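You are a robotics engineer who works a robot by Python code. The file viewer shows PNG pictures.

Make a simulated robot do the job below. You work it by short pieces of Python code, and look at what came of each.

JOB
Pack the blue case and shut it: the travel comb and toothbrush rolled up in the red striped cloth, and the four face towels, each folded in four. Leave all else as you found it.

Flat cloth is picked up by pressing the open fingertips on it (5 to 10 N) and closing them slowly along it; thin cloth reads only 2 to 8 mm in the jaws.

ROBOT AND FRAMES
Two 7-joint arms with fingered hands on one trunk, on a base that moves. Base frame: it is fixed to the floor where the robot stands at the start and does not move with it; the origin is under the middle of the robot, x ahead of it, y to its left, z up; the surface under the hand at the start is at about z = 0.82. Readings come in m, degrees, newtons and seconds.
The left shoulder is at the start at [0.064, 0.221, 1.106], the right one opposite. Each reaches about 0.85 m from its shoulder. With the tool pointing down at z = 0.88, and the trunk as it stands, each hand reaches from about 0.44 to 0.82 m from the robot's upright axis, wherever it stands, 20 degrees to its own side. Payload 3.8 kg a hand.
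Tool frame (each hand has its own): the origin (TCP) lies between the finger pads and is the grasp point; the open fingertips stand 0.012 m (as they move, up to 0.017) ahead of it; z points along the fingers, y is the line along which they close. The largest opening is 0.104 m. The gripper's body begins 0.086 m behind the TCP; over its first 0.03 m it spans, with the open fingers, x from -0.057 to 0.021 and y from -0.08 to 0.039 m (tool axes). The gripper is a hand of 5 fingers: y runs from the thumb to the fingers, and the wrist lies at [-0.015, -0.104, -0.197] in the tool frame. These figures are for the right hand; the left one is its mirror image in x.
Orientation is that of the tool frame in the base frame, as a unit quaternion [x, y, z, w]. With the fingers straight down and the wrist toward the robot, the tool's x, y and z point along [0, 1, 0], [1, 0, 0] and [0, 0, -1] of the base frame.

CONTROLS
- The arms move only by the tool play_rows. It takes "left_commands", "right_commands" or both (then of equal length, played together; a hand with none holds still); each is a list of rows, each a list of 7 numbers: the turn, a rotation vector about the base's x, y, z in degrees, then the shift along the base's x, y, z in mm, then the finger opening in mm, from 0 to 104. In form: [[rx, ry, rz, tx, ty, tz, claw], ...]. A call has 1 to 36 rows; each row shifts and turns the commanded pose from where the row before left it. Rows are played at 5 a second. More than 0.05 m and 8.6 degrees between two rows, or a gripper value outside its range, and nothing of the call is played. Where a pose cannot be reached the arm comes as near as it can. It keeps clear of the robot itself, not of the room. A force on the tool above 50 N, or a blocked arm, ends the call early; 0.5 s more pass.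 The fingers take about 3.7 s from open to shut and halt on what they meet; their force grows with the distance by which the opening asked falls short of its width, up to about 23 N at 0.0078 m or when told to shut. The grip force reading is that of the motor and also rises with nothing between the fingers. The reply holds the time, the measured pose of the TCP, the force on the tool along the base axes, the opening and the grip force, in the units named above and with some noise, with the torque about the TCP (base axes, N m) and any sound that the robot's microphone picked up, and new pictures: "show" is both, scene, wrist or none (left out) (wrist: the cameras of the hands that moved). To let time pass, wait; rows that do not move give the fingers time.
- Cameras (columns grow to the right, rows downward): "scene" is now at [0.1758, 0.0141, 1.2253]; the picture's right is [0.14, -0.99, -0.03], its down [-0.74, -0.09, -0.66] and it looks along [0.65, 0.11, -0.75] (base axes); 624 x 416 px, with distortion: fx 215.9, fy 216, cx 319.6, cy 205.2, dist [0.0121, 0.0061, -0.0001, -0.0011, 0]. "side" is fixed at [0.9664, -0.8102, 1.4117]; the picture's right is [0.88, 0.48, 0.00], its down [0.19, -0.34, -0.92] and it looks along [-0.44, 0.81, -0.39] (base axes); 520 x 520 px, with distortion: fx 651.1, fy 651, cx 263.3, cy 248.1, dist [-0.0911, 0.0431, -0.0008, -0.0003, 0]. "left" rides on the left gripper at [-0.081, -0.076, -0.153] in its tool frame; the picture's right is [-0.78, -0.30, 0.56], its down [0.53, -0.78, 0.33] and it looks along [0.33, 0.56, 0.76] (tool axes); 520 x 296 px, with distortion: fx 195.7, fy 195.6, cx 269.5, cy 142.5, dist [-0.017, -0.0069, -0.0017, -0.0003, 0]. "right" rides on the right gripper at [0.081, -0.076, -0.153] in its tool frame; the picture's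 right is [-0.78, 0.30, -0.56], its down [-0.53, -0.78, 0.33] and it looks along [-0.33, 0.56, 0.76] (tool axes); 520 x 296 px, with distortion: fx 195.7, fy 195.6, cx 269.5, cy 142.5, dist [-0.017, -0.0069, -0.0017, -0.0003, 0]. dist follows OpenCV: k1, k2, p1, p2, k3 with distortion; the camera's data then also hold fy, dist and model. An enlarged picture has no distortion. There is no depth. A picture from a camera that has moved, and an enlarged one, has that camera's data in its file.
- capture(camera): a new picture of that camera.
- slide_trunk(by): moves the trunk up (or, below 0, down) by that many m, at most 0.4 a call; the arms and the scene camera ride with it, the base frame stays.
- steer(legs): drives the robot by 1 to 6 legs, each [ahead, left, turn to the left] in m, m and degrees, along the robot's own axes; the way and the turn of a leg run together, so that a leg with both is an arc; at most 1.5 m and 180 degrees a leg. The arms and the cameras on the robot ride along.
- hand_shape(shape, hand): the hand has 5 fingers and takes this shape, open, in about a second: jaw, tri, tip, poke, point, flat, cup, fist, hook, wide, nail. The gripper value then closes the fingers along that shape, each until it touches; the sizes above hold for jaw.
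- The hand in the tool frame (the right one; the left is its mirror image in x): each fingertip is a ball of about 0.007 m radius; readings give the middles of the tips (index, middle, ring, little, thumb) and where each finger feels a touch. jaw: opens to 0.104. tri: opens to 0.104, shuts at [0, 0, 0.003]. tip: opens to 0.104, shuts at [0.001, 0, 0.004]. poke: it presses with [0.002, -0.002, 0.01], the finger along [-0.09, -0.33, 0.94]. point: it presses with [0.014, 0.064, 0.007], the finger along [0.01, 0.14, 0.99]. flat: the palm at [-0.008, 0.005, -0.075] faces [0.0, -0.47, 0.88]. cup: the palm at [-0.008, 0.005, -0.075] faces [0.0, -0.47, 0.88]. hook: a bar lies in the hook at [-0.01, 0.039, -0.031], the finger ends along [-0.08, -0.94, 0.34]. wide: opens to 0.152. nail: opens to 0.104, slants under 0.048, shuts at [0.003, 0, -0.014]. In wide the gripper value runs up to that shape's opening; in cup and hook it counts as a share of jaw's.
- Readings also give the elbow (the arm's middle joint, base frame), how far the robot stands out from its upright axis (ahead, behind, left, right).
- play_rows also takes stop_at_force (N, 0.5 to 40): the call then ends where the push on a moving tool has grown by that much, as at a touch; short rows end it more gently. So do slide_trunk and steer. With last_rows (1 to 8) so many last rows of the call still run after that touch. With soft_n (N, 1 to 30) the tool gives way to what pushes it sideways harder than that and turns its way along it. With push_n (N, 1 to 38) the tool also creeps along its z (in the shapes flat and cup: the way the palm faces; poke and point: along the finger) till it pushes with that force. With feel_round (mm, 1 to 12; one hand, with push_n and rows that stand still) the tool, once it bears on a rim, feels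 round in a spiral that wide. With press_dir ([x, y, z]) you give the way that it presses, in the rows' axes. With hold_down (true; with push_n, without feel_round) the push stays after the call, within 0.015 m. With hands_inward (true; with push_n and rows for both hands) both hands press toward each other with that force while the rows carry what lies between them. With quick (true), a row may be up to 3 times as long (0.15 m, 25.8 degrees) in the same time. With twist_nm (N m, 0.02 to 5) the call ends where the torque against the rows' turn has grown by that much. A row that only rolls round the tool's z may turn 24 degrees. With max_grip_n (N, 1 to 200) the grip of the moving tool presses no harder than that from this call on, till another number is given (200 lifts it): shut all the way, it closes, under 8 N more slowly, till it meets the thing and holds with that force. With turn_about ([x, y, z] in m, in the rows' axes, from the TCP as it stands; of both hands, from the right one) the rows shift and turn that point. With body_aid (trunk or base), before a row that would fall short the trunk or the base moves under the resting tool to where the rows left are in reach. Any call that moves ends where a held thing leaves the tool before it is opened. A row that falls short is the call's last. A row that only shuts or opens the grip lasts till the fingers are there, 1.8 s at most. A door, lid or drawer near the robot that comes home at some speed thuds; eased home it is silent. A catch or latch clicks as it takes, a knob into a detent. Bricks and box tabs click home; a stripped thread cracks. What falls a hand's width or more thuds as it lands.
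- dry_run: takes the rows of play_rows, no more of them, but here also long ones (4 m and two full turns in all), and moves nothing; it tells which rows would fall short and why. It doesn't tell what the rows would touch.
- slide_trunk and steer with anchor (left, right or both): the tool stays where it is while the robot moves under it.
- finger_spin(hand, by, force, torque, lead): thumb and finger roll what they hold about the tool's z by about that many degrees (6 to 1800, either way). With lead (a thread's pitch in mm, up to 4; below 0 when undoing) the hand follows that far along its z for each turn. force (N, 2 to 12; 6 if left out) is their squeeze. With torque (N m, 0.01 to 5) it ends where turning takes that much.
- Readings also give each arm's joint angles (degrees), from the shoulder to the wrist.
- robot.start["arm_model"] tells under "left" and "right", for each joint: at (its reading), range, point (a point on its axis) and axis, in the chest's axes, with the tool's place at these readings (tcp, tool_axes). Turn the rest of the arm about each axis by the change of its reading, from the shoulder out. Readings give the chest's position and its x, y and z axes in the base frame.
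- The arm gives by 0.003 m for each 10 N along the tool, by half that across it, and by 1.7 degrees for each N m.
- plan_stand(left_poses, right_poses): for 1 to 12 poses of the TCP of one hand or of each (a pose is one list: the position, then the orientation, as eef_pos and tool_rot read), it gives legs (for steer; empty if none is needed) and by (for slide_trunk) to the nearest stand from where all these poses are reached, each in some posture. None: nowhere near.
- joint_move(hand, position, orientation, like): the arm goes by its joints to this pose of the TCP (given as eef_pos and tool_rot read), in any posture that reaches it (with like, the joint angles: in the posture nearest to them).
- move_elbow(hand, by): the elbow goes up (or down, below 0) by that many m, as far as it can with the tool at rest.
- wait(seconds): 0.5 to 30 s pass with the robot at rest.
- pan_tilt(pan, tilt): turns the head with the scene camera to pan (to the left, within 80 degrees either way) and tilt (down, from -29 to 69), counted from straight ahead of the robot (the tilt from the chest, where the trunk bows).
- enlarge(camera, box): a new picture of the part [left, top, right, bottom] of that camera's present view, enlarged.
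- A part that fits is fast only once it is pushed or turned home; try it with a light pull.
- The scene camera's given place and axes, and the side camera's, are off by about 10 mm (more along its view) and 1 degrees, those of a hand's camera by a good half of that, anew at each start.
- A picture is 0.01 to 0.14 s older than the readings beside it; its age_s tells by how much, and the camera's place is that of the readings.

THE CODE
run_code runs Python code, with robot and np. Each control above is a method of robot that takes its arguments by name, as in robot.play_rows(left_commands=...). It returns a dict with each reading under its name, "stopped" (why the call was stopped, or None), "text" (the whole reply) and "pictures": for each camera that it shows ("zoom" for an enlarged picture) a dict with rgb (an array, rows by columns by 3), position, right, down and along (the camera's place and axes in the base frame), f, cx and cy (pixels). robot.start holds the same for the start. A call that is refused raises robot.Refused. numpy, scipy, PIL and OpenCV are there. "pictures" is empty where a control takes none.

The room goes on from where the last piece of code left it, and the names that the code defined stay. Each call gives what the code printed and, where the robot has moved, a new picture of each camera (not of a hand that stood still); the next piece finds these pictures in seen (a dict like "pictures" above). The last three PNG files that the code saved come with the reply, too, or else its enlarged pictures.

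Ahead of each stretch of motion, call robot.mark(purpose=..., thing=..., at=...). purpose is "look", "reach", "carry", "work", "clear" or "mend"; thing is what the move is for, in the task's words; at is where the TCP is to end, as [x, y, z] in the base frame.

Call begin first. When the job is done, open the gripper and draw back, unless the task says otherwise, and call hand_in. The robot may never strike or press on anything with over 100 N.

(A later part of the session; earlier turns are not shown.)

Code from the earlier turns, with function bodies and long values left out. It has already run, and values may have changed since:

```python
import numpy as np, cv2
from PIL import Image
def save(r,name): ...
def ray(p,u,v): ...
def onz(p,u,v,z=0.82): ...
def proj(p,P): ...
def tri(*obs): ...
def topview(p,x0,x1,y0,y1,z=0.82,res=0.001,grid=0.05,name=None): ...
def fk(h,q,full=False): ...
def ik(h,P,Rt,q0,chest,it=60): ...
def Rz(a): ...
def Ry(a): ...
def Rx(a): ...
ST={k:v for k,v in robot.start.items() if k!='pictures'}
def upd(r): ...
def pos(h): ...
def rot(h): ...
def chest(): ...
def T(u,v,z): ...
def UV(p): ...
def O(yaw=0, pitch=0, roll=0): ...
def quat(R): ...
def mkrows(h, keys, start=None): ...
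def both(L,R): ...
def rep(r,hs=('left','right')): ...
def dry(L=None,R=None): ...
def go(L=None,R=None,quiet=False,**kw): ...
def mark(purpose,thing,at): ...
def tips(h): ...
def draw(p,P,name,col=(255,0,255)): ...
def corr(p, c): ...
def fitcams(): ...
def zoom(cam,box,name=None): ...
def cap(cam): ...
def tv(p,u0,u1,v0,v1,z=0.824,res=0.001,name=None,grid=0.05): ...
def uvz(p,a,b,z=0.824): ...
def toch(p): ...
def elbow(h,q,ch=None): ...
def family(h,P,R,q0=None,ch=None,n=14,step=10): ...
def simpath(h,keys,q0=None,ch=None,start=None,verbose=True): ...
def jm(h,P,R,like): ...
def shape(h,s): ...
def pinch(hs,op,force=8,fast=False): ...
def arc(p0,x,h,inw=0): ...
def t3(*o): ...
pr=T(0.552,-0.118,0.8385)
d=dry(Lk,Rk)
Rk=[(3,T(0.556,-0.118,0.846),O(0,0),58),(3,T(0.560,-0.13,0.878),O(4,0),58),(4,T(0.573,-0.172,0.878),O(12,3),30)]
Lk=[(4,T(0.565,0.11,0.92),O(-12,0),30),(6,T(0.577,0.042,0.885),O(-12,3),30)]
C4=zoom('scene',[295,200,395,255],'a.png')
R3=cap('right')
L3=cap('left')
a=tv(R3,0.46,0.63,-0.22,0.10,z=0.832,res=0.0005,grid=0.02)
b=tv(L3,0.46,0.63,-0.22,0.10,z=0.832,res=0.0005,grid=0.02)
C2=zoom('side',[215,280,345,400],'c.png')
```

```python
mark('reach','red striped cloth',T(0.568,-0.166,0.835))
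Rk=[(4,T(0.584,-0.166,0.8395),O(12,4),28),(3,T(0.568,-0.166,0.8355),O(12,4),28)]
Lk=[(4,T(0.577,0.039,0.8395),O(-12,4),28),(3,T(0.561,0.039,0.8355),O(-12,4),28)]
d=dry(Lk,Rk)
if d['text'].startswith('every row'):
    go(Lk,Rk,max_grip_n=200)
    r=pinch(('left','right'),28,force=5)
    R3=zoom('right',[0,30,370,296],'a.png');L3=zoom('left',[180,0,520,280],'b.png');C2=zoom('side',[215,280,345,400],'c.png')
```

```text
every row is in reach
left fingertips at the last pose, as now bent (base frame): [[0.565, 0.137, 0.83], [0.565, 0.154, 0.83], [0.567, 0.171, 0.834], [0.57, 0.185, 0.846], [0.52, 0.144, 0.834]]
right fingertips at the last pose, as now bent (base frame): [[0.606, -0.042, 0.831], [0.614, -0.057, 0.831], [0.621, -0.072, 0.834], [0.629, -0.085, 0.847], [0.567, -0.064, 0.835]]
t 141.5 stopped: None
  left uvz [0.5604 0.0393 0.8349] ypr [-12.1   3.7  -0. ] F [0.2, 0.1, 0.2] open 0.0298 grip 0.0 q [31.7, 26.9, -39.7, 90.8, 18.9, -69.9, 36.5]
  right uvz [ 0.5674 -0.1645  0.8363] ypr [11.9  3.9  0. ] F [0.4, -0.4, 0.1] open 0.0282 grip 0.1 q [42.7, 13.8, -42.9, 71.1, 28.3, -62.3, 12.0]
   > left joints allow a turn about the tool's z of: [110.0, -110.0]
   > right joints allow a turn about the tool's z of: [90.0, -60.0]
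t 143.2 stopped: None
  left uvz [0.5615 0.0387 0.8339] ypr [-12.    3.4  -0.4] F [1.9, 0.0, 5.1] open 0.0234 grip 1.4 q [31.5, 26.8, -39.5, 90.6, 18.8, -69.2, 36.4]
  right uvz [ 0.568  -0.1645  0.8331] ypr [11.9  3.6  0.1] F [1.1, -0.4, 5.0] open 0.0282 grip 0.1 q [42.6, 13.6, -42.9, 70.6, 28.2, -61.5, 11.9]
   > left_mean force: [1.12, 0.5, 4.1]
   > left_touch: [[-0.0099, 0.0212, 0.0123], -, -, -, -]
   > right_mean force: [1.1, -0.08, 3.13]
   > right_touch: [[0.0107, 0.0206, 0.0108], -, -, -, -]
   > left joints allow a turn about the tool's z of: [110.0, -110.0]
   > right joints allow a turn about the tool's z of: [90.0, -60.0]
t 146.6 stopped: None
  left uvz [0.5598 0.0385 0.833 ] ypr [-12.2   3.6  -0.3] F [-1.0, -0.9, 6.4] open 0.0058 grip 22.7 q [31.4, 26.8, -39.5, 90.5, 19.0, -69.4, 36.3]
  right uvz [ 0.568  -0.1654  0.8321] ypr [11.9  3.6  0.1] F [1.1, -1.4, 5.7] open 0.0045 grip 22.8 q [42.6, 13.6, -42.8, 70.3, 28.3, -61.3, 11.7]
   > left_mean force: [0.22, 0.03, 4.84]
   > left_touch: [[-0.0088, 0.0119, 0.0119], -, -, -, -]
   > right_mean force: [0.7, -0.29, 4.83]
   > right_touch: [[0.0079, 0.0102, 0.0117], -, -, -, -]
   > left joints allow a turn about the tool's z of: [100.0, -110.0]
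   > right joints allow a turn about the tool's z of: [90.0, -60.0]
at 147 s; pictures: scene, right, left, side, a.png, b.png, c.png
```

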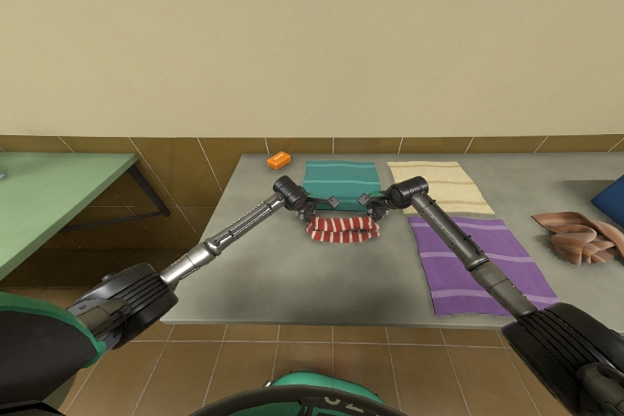

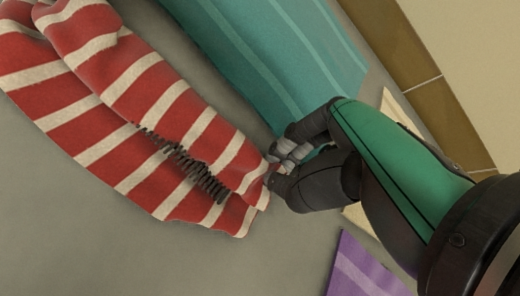

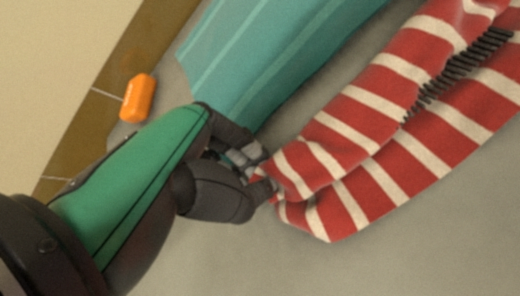

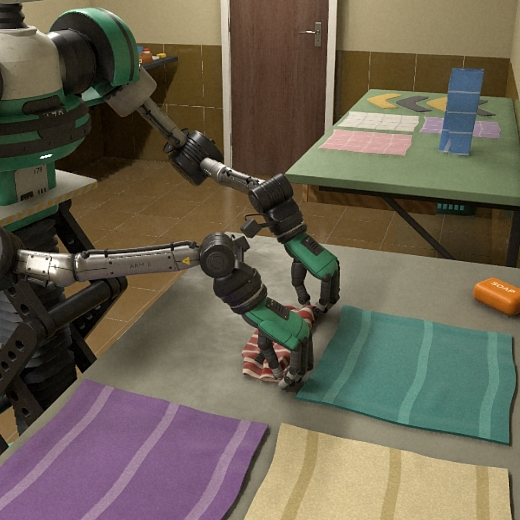

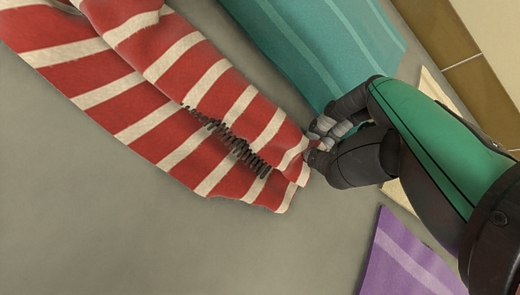

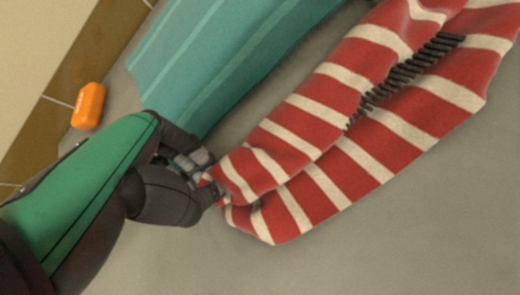

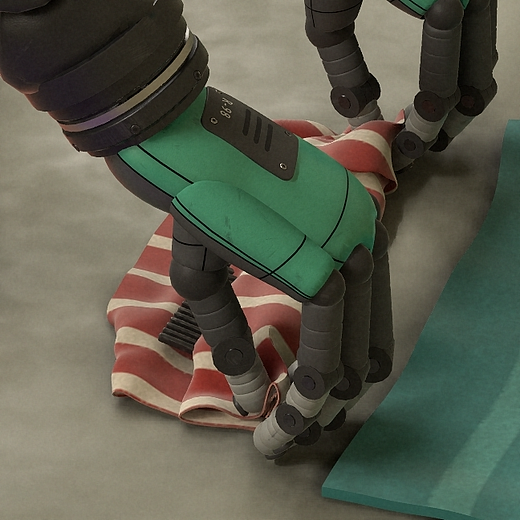

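```python
print('comb corner',t3((R3,264,178),(L3,464,37),(C2,159,339)))
mark('work','red striped cloth',T(0.54,-0.166,0.868))
Rk=[(3,T(0.558,-0.167,0.853),O(12,-4),0),(3,T(0.535,-0.168,0.868),O(12,-14),0)]
Lk=[(3,T(0.555,0.040,0.853),O(-12,-4),0),(3,T(0.538,0.041,0.868),O(-12,-14),0)]
go(Lk,Rk)
R3=zoom('right',[0,10,370,276],'a.png');L3=zoom('left',[180,0,520,280],'b.png');C2=zoom('side',[205,280,335,400],'c.png')
```

```text
comb corner (array([ 0.5188, -0.1469,  0.8364]), [0.0051, 0.004, 0.002])
t 148.6 stopped: None
  left uvz [0.5383 0.042  0.8657] ypr [-11.7 -13.9  -0.1] F [0.2, -0.4, -0.2] open 0.0054 grip 23.5 q [19.0, 33.4, -38.1, 108.3, 0.8, -60.9, 48.1]
  right uvz [ 0.5343 -0.1675  0.8655] ypr [ 12.  -13.4  -0.3] F [0.0, -0.3, -0.3] open 0.0042 grip 22.6 q [27.3, 24.5, -39.3, 95.6, 18.2, -50.8, 20.1]
   > left joints allow a turn about the tool's z of: [220.0, -130.0]
   > right joints allow a turn about the tool's z of: [90.0, -130.0]
at 149 s; pictures: scene, right, left, side, a.png, b.png, c.png
```

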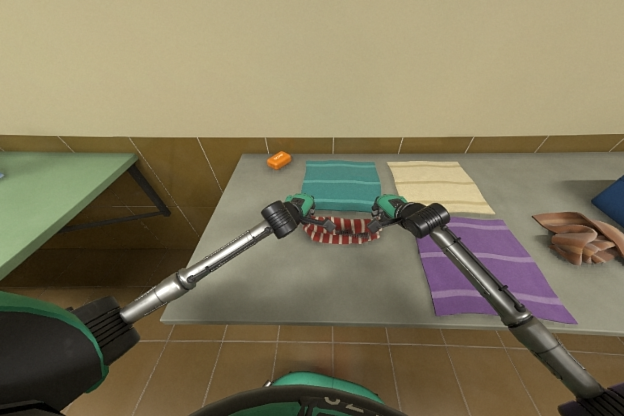

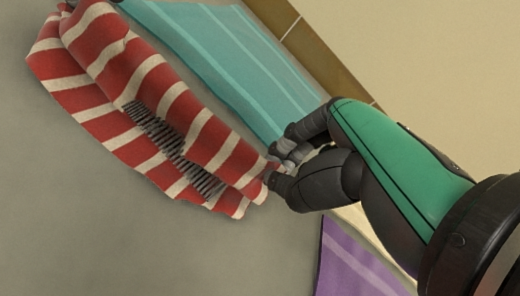

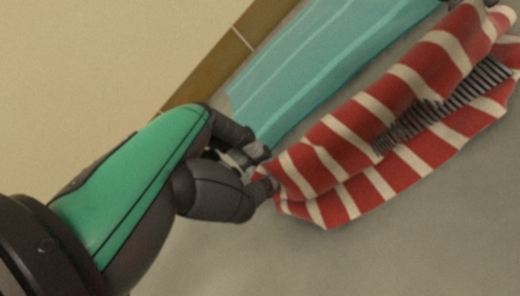

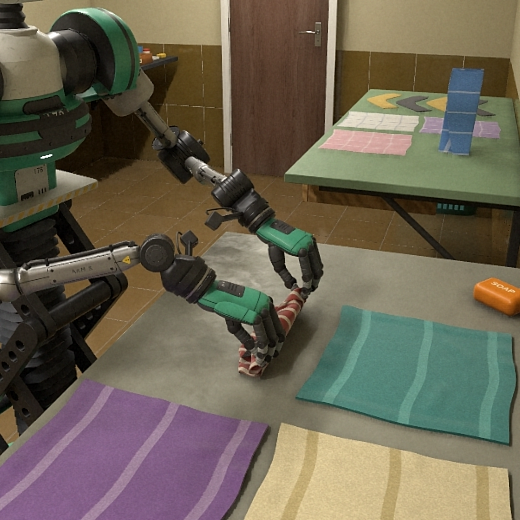

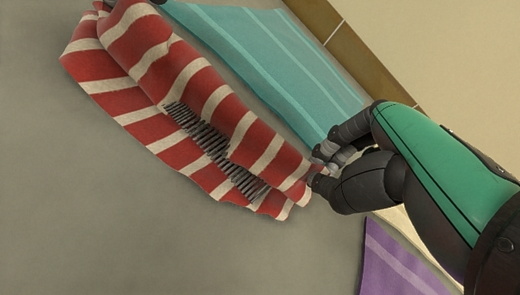

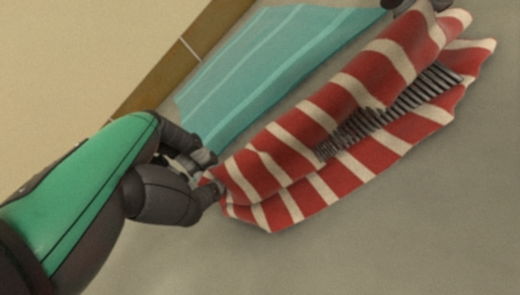

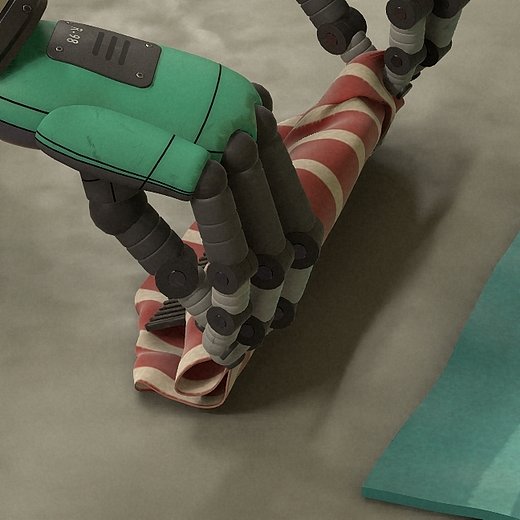

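```python
mark('work','red striped cloth',T(0.51,-0.168,0.885))
Rk=[(4,T(0.512,-0.169,0.884),O(12,-24),0)]
Lk=[(4,T(0.516,0.042,0.884),O(-12,-24),0)]
go(Lk,Rk)
R3=zoom('right',[0,10,370,276],'a.png');L3=zoom('left',[180,0,520,280],'b.png');C2=zoom('side',[195,270,335,400],'c.png')
```

```text
t 150.0 stopped: None
  left uvz [0.516  0.0421 0.8837] ypr [-12.  -24.2   0. ] F [0.1, -0.2, 0.0] open 0.0054 grip 23.1 q [10.1, 35.6, -37.1, 116.4, -14.3, -55.6, 55.9]
  right uvz [ 0.5113 -0.1688  0.8837] ypr [ 12.4 -24.1  -0. ] F [0.1, -0.1, -0.7] open 0.0038 grip 22.8 q [17.2, 28.8, -35.6, 105.4, 10.8, -40.8, 24.0]
   > left joints allow a turn about the tool's z of: [270.0, -100.0]
   > right joints allow a turn about the tool's z of: [70.0, -210.0]
at 150 s; pictures: scene, right, left, side, a.png, b.png, c.png
```

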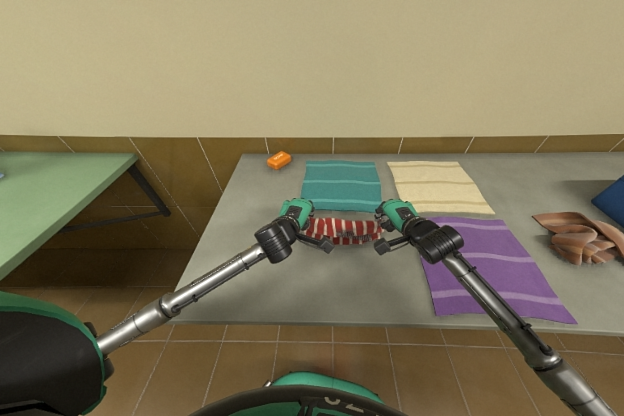

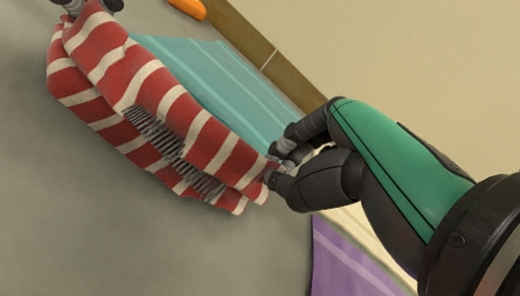

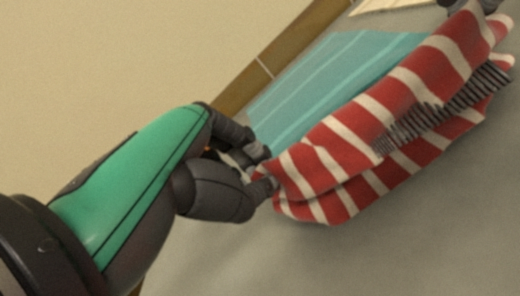

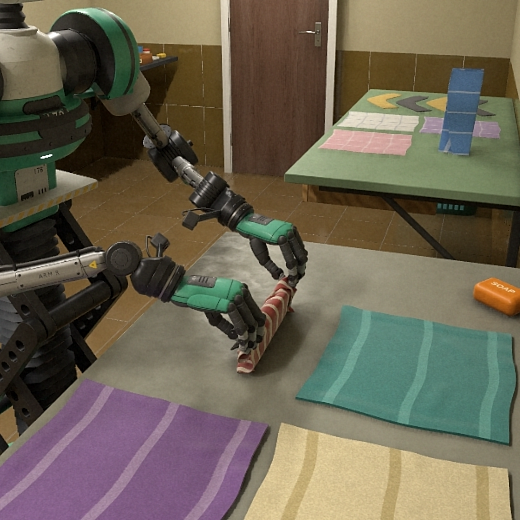

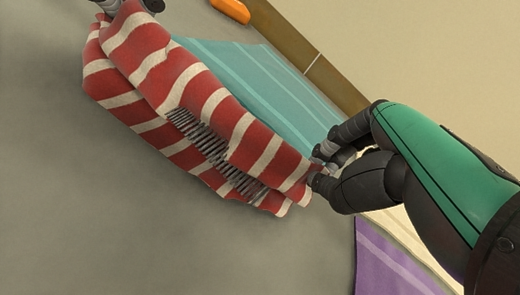

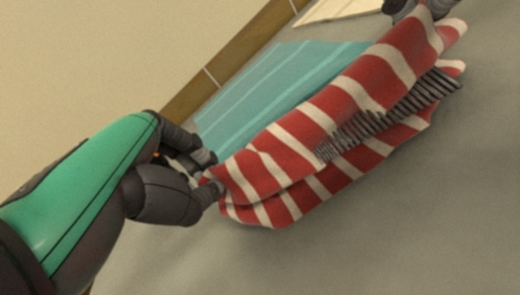

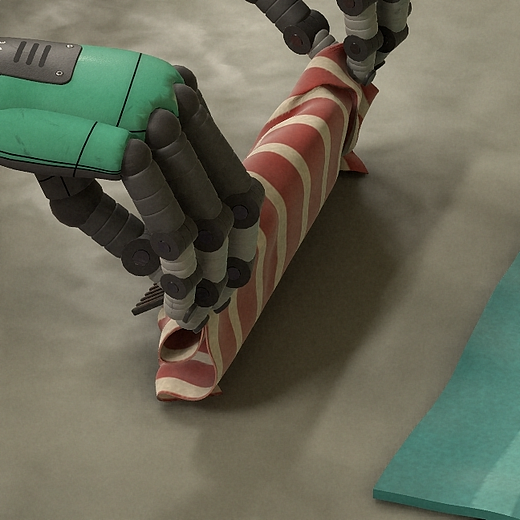

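```python
mark('mend','red striped cloth',T(0.53,-0.168,0.843))
wp=[(3,0.475,0.897,-20),(3,0.44,0.89,-14),(4,0.48,0.862,-6),(4,0.53,0.843,2)]
Rk=[(n,T(u,-0.169,z),O(12,p),0) for n,u,z,p in wp]
Lk=[(n,T(u,0.042,z),O(-12,p),0) for n,u,z,p in wp]
d=dry(Lk,Rk)
if d['text'].startswith('every row'):
    go(Lk,Rk)
    R3=zoom('right',[0,10,370,276],'a.png');L3=zoom('left',[180,0,520,280],'b.png');C2=zoom('side',[195,270,335,400],'c.png')
```

```text
every row is in reach
left fingertips at the last pose, as now bent (base frame): [[0.523, 0.133, 0.839], [0.521, 0.15, 0.84], [0.518, 0.168, 0.843], [0.521, 0.182, 0.855], [0.509, 0.139, 0.842]]
right fingertips at the last pose, as now bent (base frame): [[0.559, -0.056, 0.839], [0.566, -0.073, 0.839], [0.567, -0.091, 0.842], [0.575, -0.103, 0.855], [0.55, -0.067, 0.842]]
t 153.5 stopped: None
  left uvz [0.5296 0.0415 0.8434] ypr [-12.1   2.4  -0. ] F [-0.2, -0.5, -0.1] open 0.0051 grip 22.6 q [25.9, 28.8, -37.4, 100.1, 15.9, -72.7, 38.2]
  right uvz [ 0.5303 -0.1689  0.8434] ypr [12.   1.8 -0.2] F [0.0, 0.4, -0.2] open 0.0038 grip 22.3 q [34.9, 18.9, -40.2, 85.4, 25.3, -65.0, 14.5]
   > left joints allow a turn about the tool's z of: [140.0, -140.0]
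   > right joints allow a turn about the tool's z of: [110.0, -80.0]
at 154 s; pictures: scene, right, left, side, a.png, b.png, c.png
```

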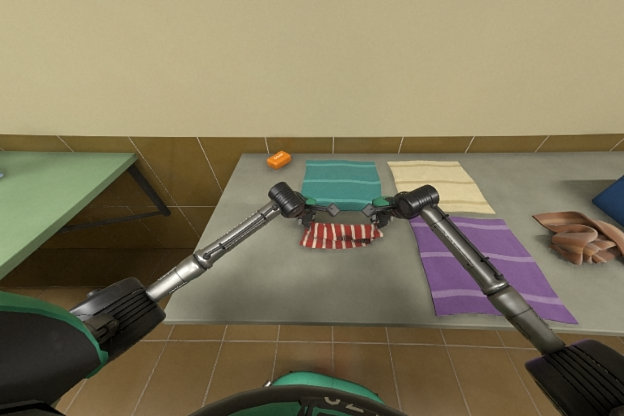

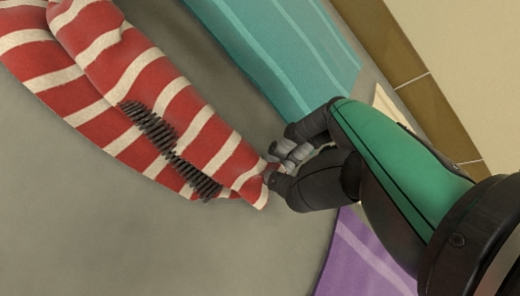

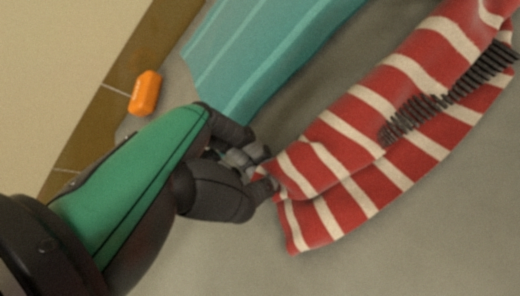

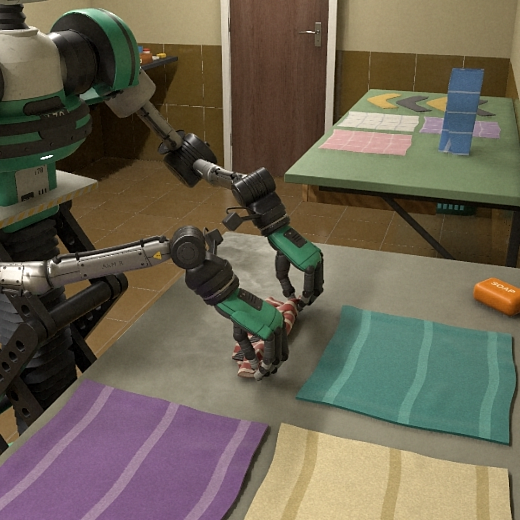

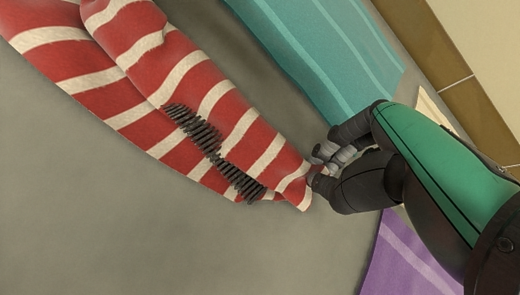

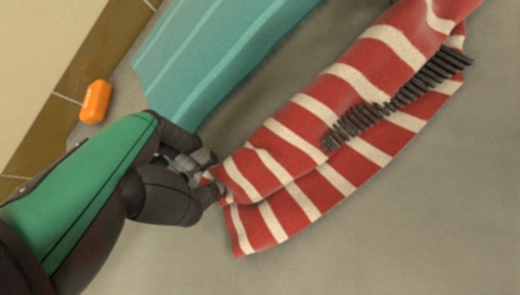

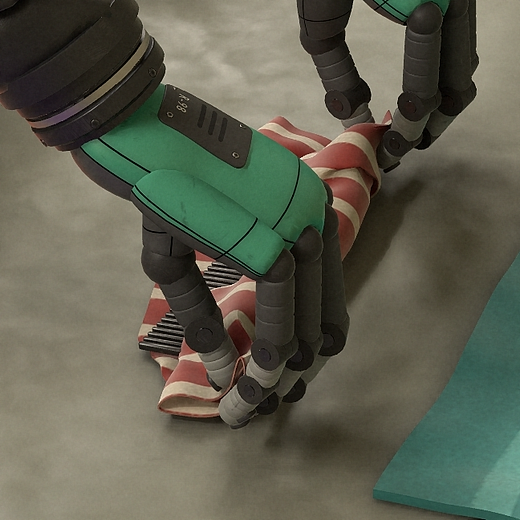

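```python
mark('mend','red striped cloth',T(0.50,-0.172,0.885))
Rk=[(2,pos('right')-[0,0,0.003],None,18),(2,T(0.528,-0.170,0.853),None,24),(4,T(0.505,-0.175,0.89),O(12,-2),30)]
Lk=[(2,pos('left')-[0,0,0.003],None,18),(2,T(0.528,0.043,0.853),None,24),(4,T(0.505,0.046,0.89),O(-12,-2),30)]
go(Lk,Rk)
C4=zoom('scene',[295,208,395,260],'a.png');R3=cap('right');L3=cap('left')
a=tv(R3,0.42,0.59,-0.22,0.10,z=0.832,res=0.0005,grid=0.02);b=tv(L3,0.42,0.59,-0.22,0.10,z=0.832,res=0.0005,grid=0.02)
Image.fromarray(np.vstack([a,b])).save('b.png');C2=zoom('side',[205,285,315,395],'c.png')
```

```text
t 156.0 stopped: None
  left uvz [0.5055 0.0459 0.8898] ypr [-12.1  -2.2  -0.1] F [-0.1, 0.0, -0.2] open 0.0304 grip 0.1 q [22.1, 32.9, -35.3, 113.3, 13.4, -76.9, 41.5]
  right uvz [ 0.5047 -0.1756  0.8898] ypr [11.9 -2.   0.3] F [0.1, -0.4, 0.1] open 0.0301 grip 0.2 q [31.4, 25.3, -38.0, 99.6, 26.4, -68.6, 18.1]
   > left joints allow a turn about the tool's z of: [210.0, -90.0]
   > right joints allow a turn about the tool's z of: [110.0, -120.0]
at 157 s; pictures: scene, right, left, side, a.png, b.png, c.png
```

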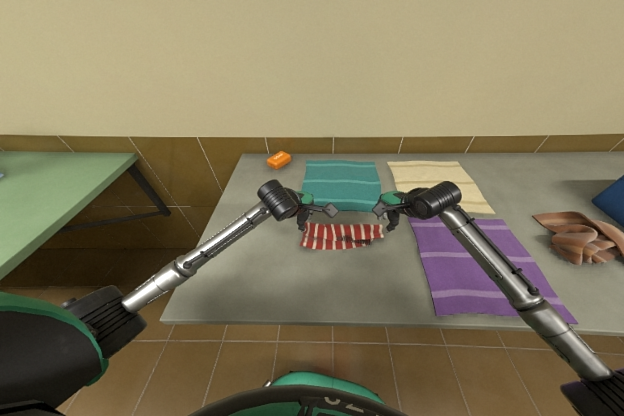

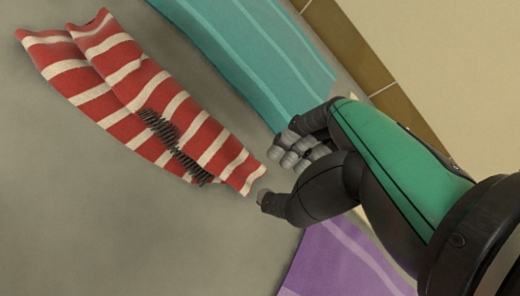

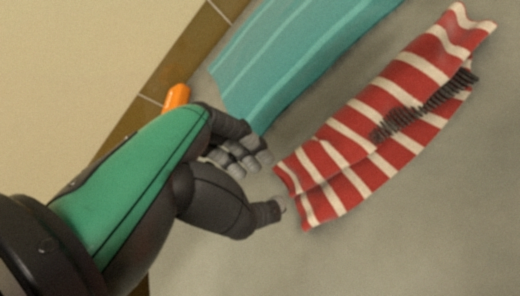

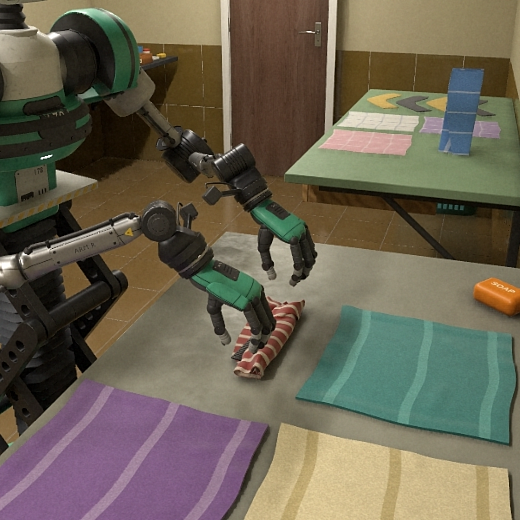

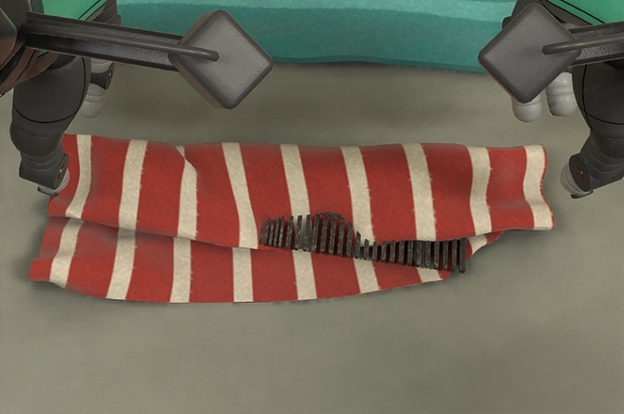

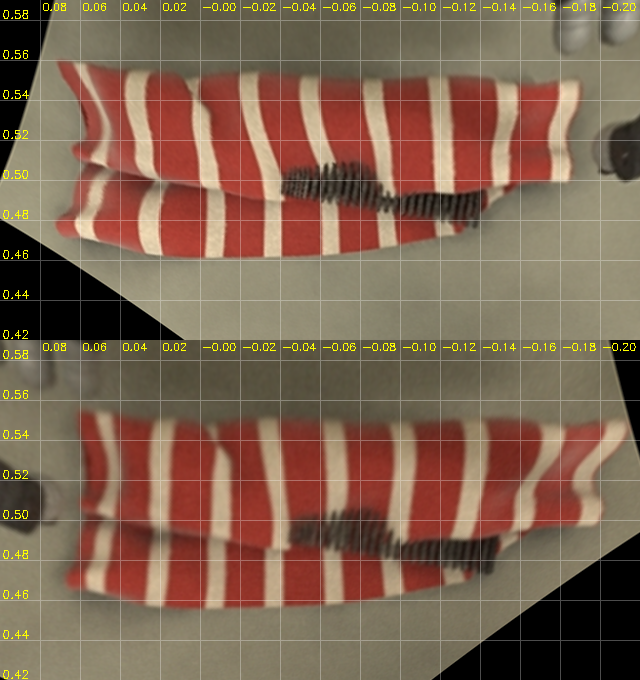

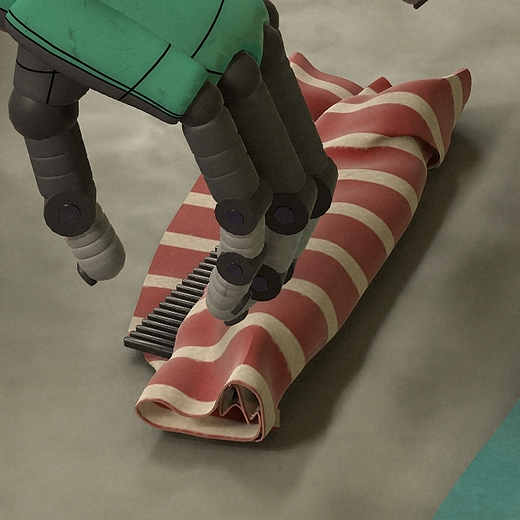

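```python
mark('mend','travel comb',T(0.508,-0.168,0.835))
Rk=[(3,T(0.508,-0.168,0.85),O(12,-5),27),(2,T(0.508,-0.168,0.837),None,27)]
Lk=[(3,T(0.514,0.039,0.85),O(-12,-4),27),(2,T(0.514,0.039,0.837),None,27)]
go(Lk,Rk,quiet=True)
r=pinch(('left','right'),27,force=5)
R3=zoom('right',[0,10,370,276],'a.png');L3=zoom('left',[180,0,520,280],'b.png');C2=zoom('side',[195,270,335,400],'c.png')
```

```text
t 159.9 stopped: None
  left uvz [0.5141 0.0395 0.8352] ypr [-11.9  -4.   -0. ] F [-0.4, 0.4, 5.3] open 0.0246 grip 0.1 q [19.4, 30.5, -37.8, 105.5, 7.4, -67.1, 43.1]
  right uvz [ 0.5087 -0.1679  0.8345] ypr [12.  -5.  -0.1] F [0.0, -0.9, 4.2] open 0.0272 grip 0.1 q [27.1, 23.6, -40.0, 93.9, 20.9, -57.4, 18.4]
   > left_mean force: [-0.23, 0.2, 3.68]
   > left_touch: [-, -, -, -, [-0.0036, -0.0238, 0.0119]]
   > right_mean force: [0.14, -0.53, 2.74]
   > right_touch: [-, -, -, -, [0.0038, -0.0248, 0.0118]]
   > left joints allow a turn about the tool's z of: [200.0, -120.0]
   > right joints allow a turn about the tool's z of: [110.0, -110.0]
t 163.2 stopped: None
  left uvz [0.5147 0.0399 0.8333] ypr [-11.8  -4.2  -0.1] F [0.4, 1.6, 6.5] open 0.0048 grip 22.7 q [19.1, 30.5, -37.8, 105.3, 7.0, -66.5, 43.4]
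  right uvz [ 0.5092 -0.1675  0.8339] ypr [12.  -5.2 -0.2] F [0.3, -1.4, 5.2] open 0.0064 grip 22.8 q [27.0, 23.7, -40.0, 93.8, 20.7, -57.0, 18.3]
   > left_mean force: [-0.04, 0.21, 5.15]
   > left_touch: [[-0.011, 0.0088, -0.006], -, -, -, -]
   > right_mean force: [0.26, -0.36, 5.28]
   > left joints allow a turn about the tool's z of: [200.0, -120.0]
   > right joints allow a turn about the tool's z of: [110.0, -110.0]
at 164 s; pictures: scene, right, left, side, a.png, b.png, c.png
```

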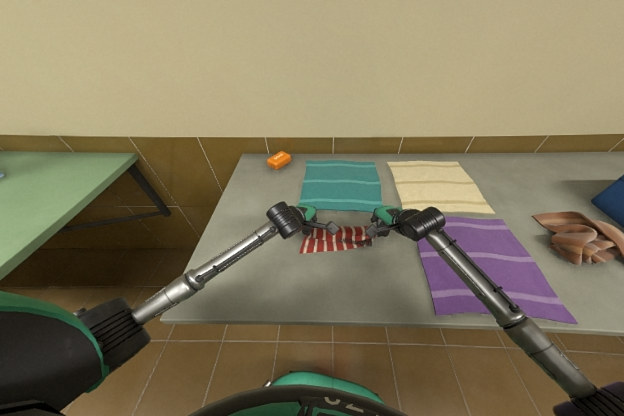

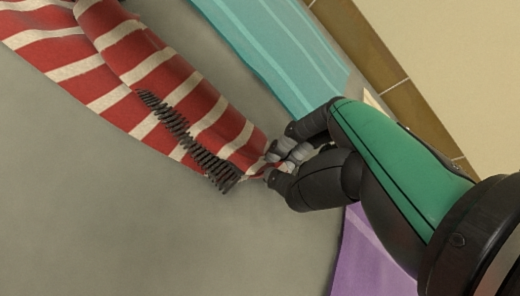

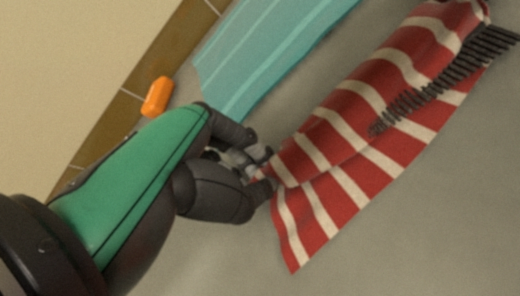

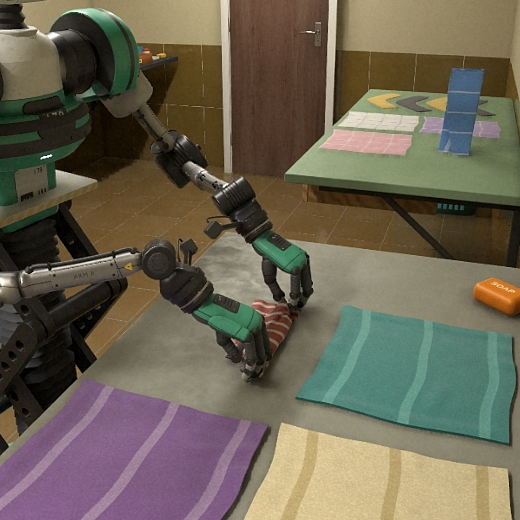

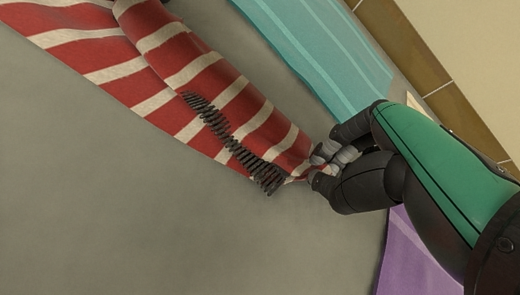

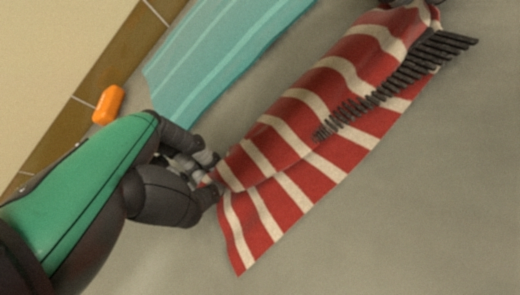

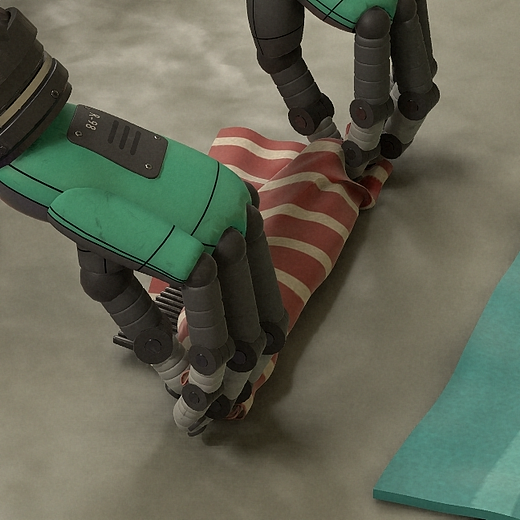

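```python
mark('mend','travel comb',T(0.535,-0.174,0.885))
Rk=[(3,T(0.515,-0.171,0.862),O(12,3),0),(3,T(0.535,-0.174,0.885),O(12,12),0),(2,None,None,0)]
Lk=[(3,T(0.520,0.042,0.860),O(-12,3),0),(3,T(0.538,0.044,0.881),O(-12,12),0),(2,None,None,0)]
go(Lk,Rk)
R3=zoom('right',[0,10,370,276],'a.png');L3=zoom('left',[180,0,520,280],'b.png');C2=zoom('side',[195,270,335,400],'c.png')
```

```text
t 165.6 stopped: None
  left uvz [0.5377 0.0428 0.8776] ypr [-12.1  12.1   0.3] F [-0.2, -1.4, -0.2] open 0.0038 grip 10.6 q [34.2, 25.0, -35.2, 94.6, 24.4, -85.3, 32.5]
  right uvz [ 0.5349 -0.1737  0.8822] ypr [12.2 12.2  0.1] F [0.0, 0.9, -0.2] open 0.0051 grip 23.1 q [44.7, 15.4, -40.3, 78.7, 31.6, -79.0, 12.1]
   > left_mean force: [0.11, -1.43, -0.26]
   > left_touch: [[-0.0107, 0.0079, -0.0035], -, -, -, -]
   > right_mean force: [-0.15, 1.18, -0.34]
   > left joints allow a turn about the tool's z of: [110.0, -110.0]
   > right joints allow a turn about the tool's z of: [100.0, -70.0]
at 166 s; pictures: scene, right, left, side, a.png, b.png, c.png
```

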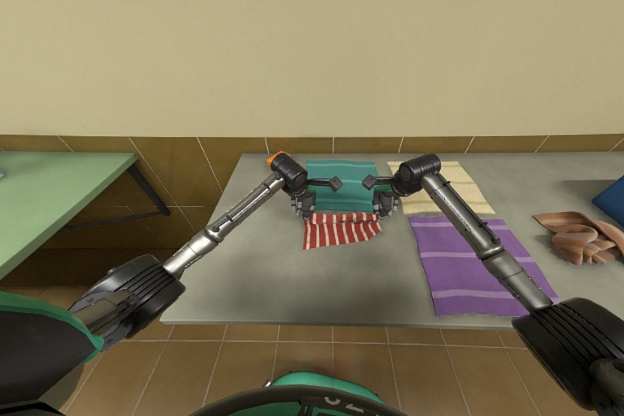

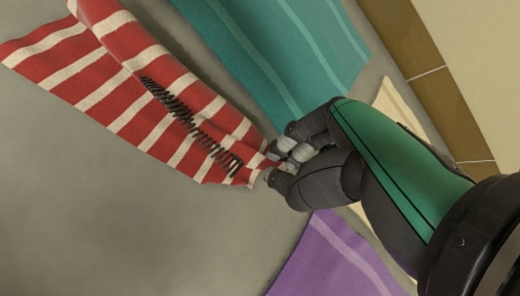

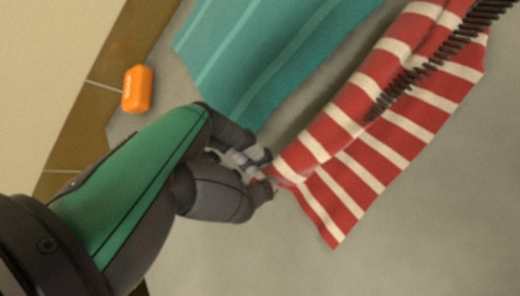

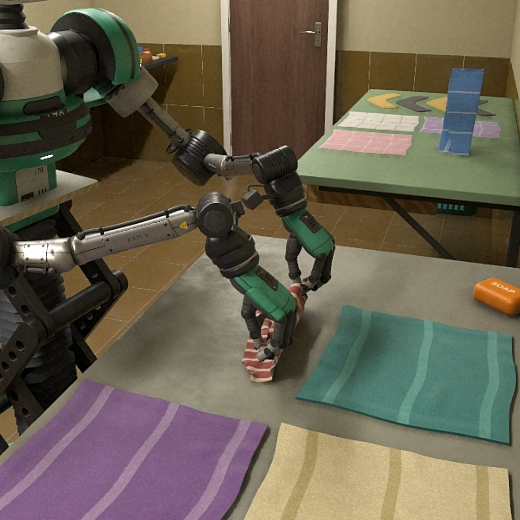

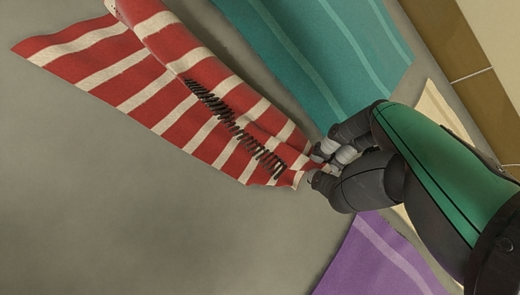

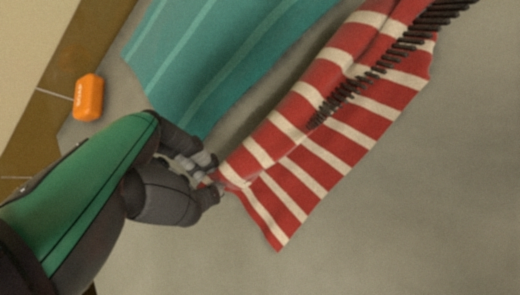

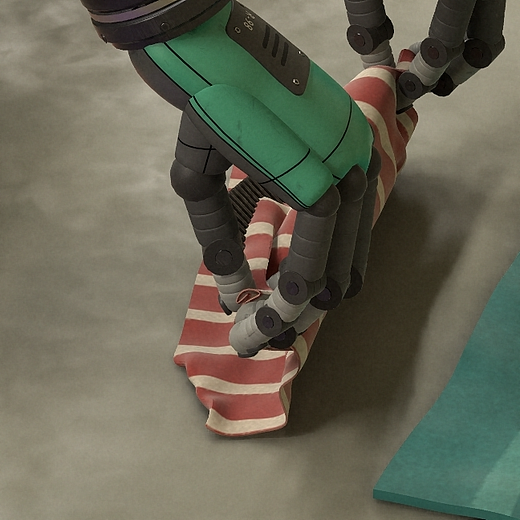

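```python
C4=zoom('scene',[295,195,395,258],'a.png');R3=zoom('right',[110,50,290,200],'b.png');C2=zoom('side',[235,270,315,350],'c.png')
```

```text
at 166 s; pictures: a.png, b.png, c.png
```

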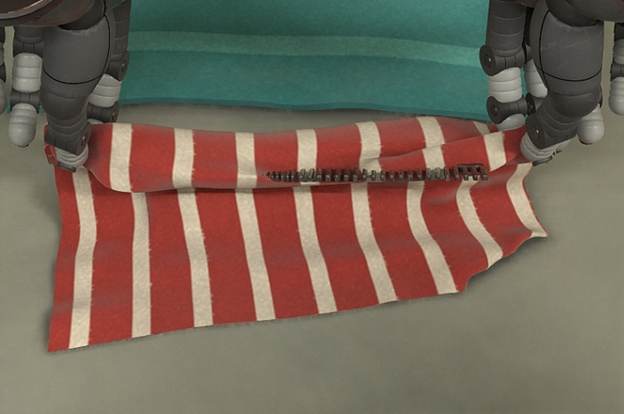

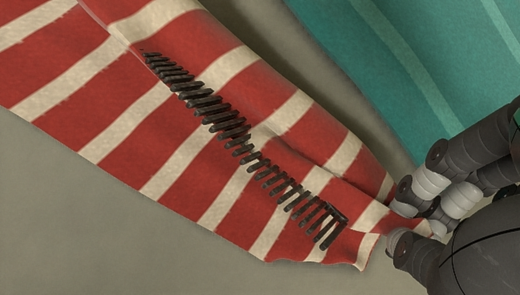

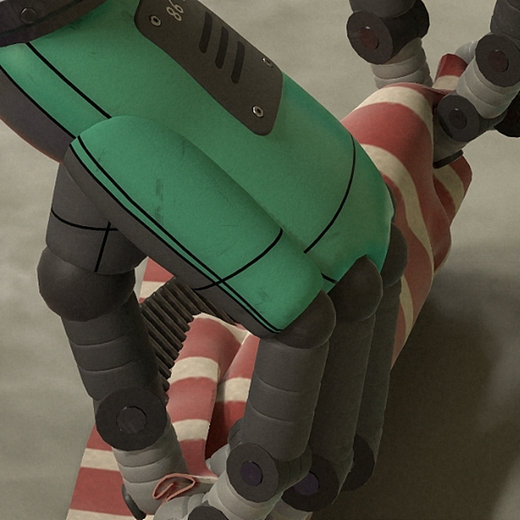

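```python
mark('mend','red striped cloth',T(0.575,-0.172,0.848))
Rk=[(3,T(0.558,-0.173,0.872),O(12,16),0),(3,T(0.574,-0.172,0.848),O(12,20),0)]
Lk=[(3,T(0.560,0.042,0.870),O(-12,16),0),(3,T(0.577,0.041,0.848),O(-12,20),0)]
go(Lk,Rk)
Rk=[(2,None,None,24),(2,T(0.577,-0.173,0.866),None,28),(6,T(0.49,-0.165,0.905),O(12,0),40)]
Lk=[(2,None,None,24),(2,T(0.580,0.043,0.866),None,28),(6,T(0.49,0.052,0.905),O(-12,0),40)]
go(Lk,Rk)
C4=zoom('scene',[290,200,400,270],'a.png');R3=cap('right');L3=cap('left')
a=tv(R3,0.42,0.63,-0.22,0.10,z=0.824,res=0.0005,grid=0.02);b=tv(L3,0.42,0.63,-0.22,0.10,z=0.824,res=0.0005,grid=0.02)
Image.fromarray(np.vstack([a,b])).save('b.png');C2=zoom('side',[205,285,335,405],'c.png')
```

```text
t 167.9 stopped: None
  left uvz [0.577  0.0416 0.8485] ypr [-12.3  20.   -0.2] F [0.0, -1.4, 0.6] open 0.0026 grip 10.3 q [43.4, 18.0, -35.8, 72.4, 28.3, -83.1, 24.7]
  right uvz [ 0.5741 -0.1721  0.8478] ypr [11.8 20.2  0.2] F [-0.4, 1.2, 0.3] open 0.0026 grip 23.4 q [56.4, 3.5, -41.6, 47.3, 33.1, -74.4, 4.1]
   > left_touch: [[-0.0111, 0.0073, -0.0041], -, -, -, -]
   > left joints allow a turn about the tool's z of: [70.0, -70.0]
   > right joints allow a turn about the tool's z of: [50.0, -30.0]
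t 172.1 stopped: None
  left uvz [0.4895 0.0517 0.9049] ypr [-11.8   0.2  -0. ] F [-0.1, -0.2, -0.2] open 0.0387 grip 0.1 q [22.1, 33.9, -34.2, 117.1, 16.0, -82.1, 41.7]
  right uvz [ 0.4903 -0.1654  0.905 ] ypr [11.9  0.   0. ] F [-0.1, -0.4, 0.0] open 0.0406 grip 0.1 q [32.1, 25.3, -38.7, 103.3, 26.3, -74.1, 20.2]
   > left joints allow a turn about the tool's z of: [220.0, -80.0]
   > right joints allow a turn about the tool's z of: [100.0, -140.0]
at 172 s; pictures: scene, right, left, side, a.png, b.png, c.png
```

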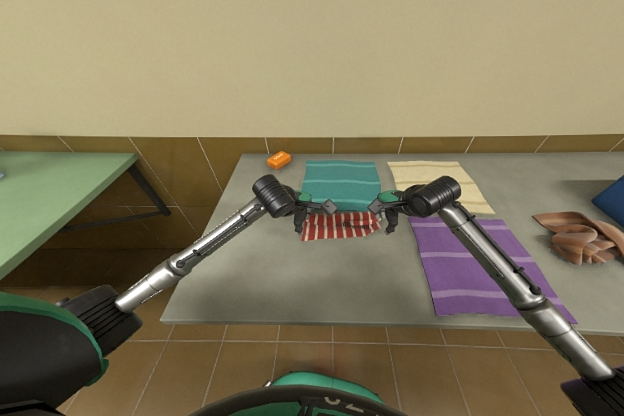

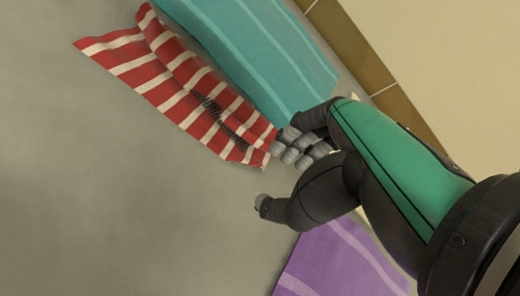

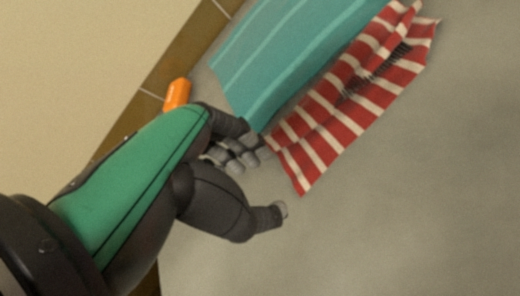

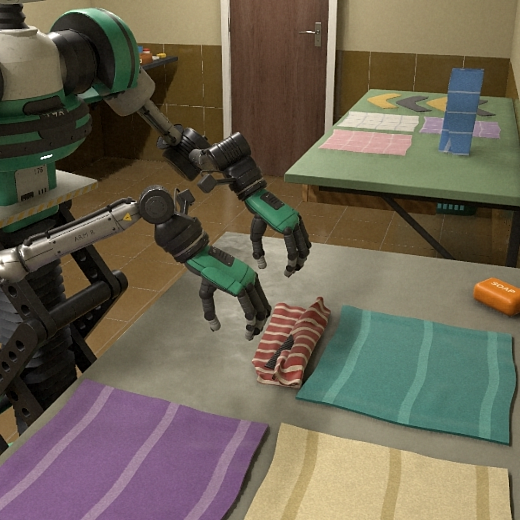

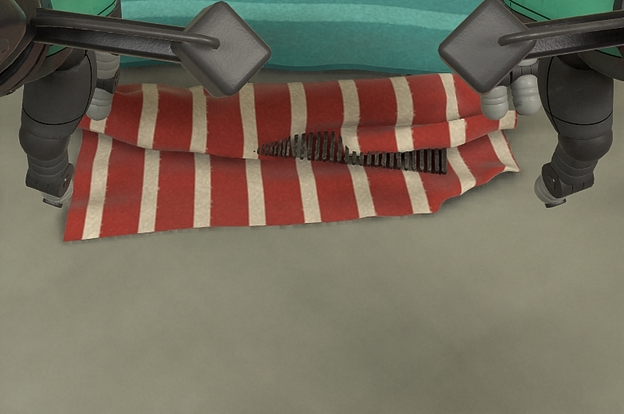

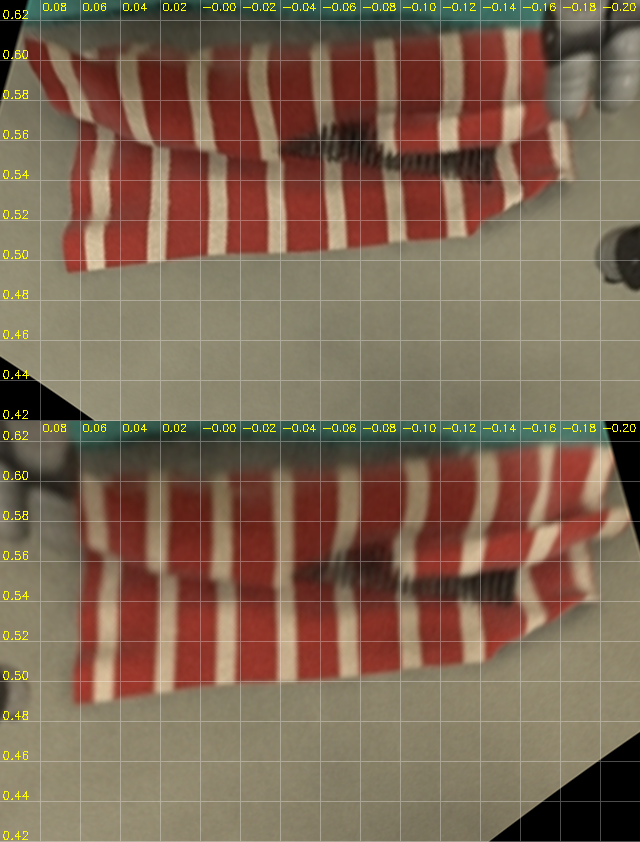

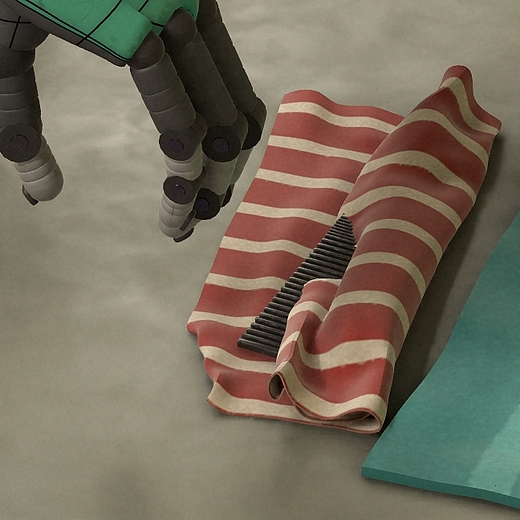

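```python
mark('mend','red striped cloth',T(0.52,0.04,0.835))
Lk=[(4,T(0.521,0.040,0.855),O(-14,-0.5),38),(2,T(0.521,0.040,0.8355),None,38)]
Rk=[(4,T(0.541,-0.163,0.855),O(28,-3),30),(2,T(0.541,-0.163,0.8365),None,30)]
d=dry(Lk,Rk)
if d['text'].startswith('every row'):
    go(Lk,Rk,quiet=True)
    r=go([(6,None,None,38)],[(6,None,None,30)],push_n=8,max_grip_n=200)
    r=go([(7,None,None,6),(1,None,None,0),(2,None,None,0)],[(6,None,None,6),(1,None,None,0),(3,None,None,0)],push_n=8)
    R3=zoom('right',[0,10,370,276],'a.png');L3=zoom('left',[180,0,520,280],'b.png');C2=zoom('side',[195,270,335,400],'c.png')
```

```text
every row is in reach
left fingertips at the last pose, as now bent (base frame): [[0.531, 0.13, 0.832], [0.532, 0.147, 0.832], [0.534, 0.164, 0.836], [0.537, 0.178, 0.848], [0.477, 0.139, 0.832]]
right fingertips at the last pose, as now bent (base frame): [[0.579, -0.037, 0.834], [0.59, -0.05, 0.834], [0.6, -0.064, 0.838], [0.611, -0.075, 0.85], [0.541, -0.077, 0.832]]
t 175.7 stopped: None
  left uvz [0.521  0.0401 0.8333] ypr [-14.1  -0.6   0. ] F [-0.1, 0.6, 7.4] open 0.0394 grip 0.1 q [22.3, 29.8, -37.6, 102.1, 12.8, -68.0, 38.4]
  right uvz [ 0.5418 -0.1623  0.8351] ypr [27.9 -3.8 -0.3] F [-0.1, -0.4, 9.3] open 0.0294 grip 0.1 q [36.4, 21.2, -41.6, 80.4, 40.3, -53.9, -6.4]
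   > left_mean force: [-0.42, 0.09, 6.32]
   > left_touch: [-, -, -, -, [-0.0035, -0.0299, 0.0127]]
   > right_mean force: [0.16, -0.17, 6.25]
   > right_touch: [[0.0102, 0.0222, 0.0115], -, -, -, -]
   > left joints allow a turn about the tool's z of: [160.0, -160.0]
   > right joints allow a turn about the tool's z of: [130.0, -70.0]
t 180.2 stopped: stopped in row 9 (left hand): the held thing left the tool; the commanded pose is now the measured one
  left uvz [0.5228 0.0394 0.8332] ypr [-14.1  -1.4  -0.2] F [0.0, -0.3, 4.4] open 0.0 grip 0.0 q [21.9, 29.9, -37.4, 102.3, 12.4, -67.3, 38.7]
  right uvz [ 0.5427 -0.162   0.8324] ypr [27.9 -3.5 -0.5] F [-0.2, -0.2, 1.8] open 0.0054 grip 23.5 q [36.4, 21.0, -41.8, 80.1, 40.0, -53.9, -6.4]
   > left_mean force: [0.51, -0.57, 7.4]
   > left_touch: [-, -, -, -, [-0.002, -0.006, 0.0098]]
   > right_mean force: [0.25, -0.27, 7.17]
   > left joints allow a turn about the tool's z of: [160.0, -160.0]
   > right joints allow a turn about the tool's z of: [130.0, -70.0]
   > stopped in row 9 (left hand): the held thing left the tool; the commanded pose is now the measured one
at 181 s; pictures: scene, right, left, side, a.png, b.png, c.png
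```

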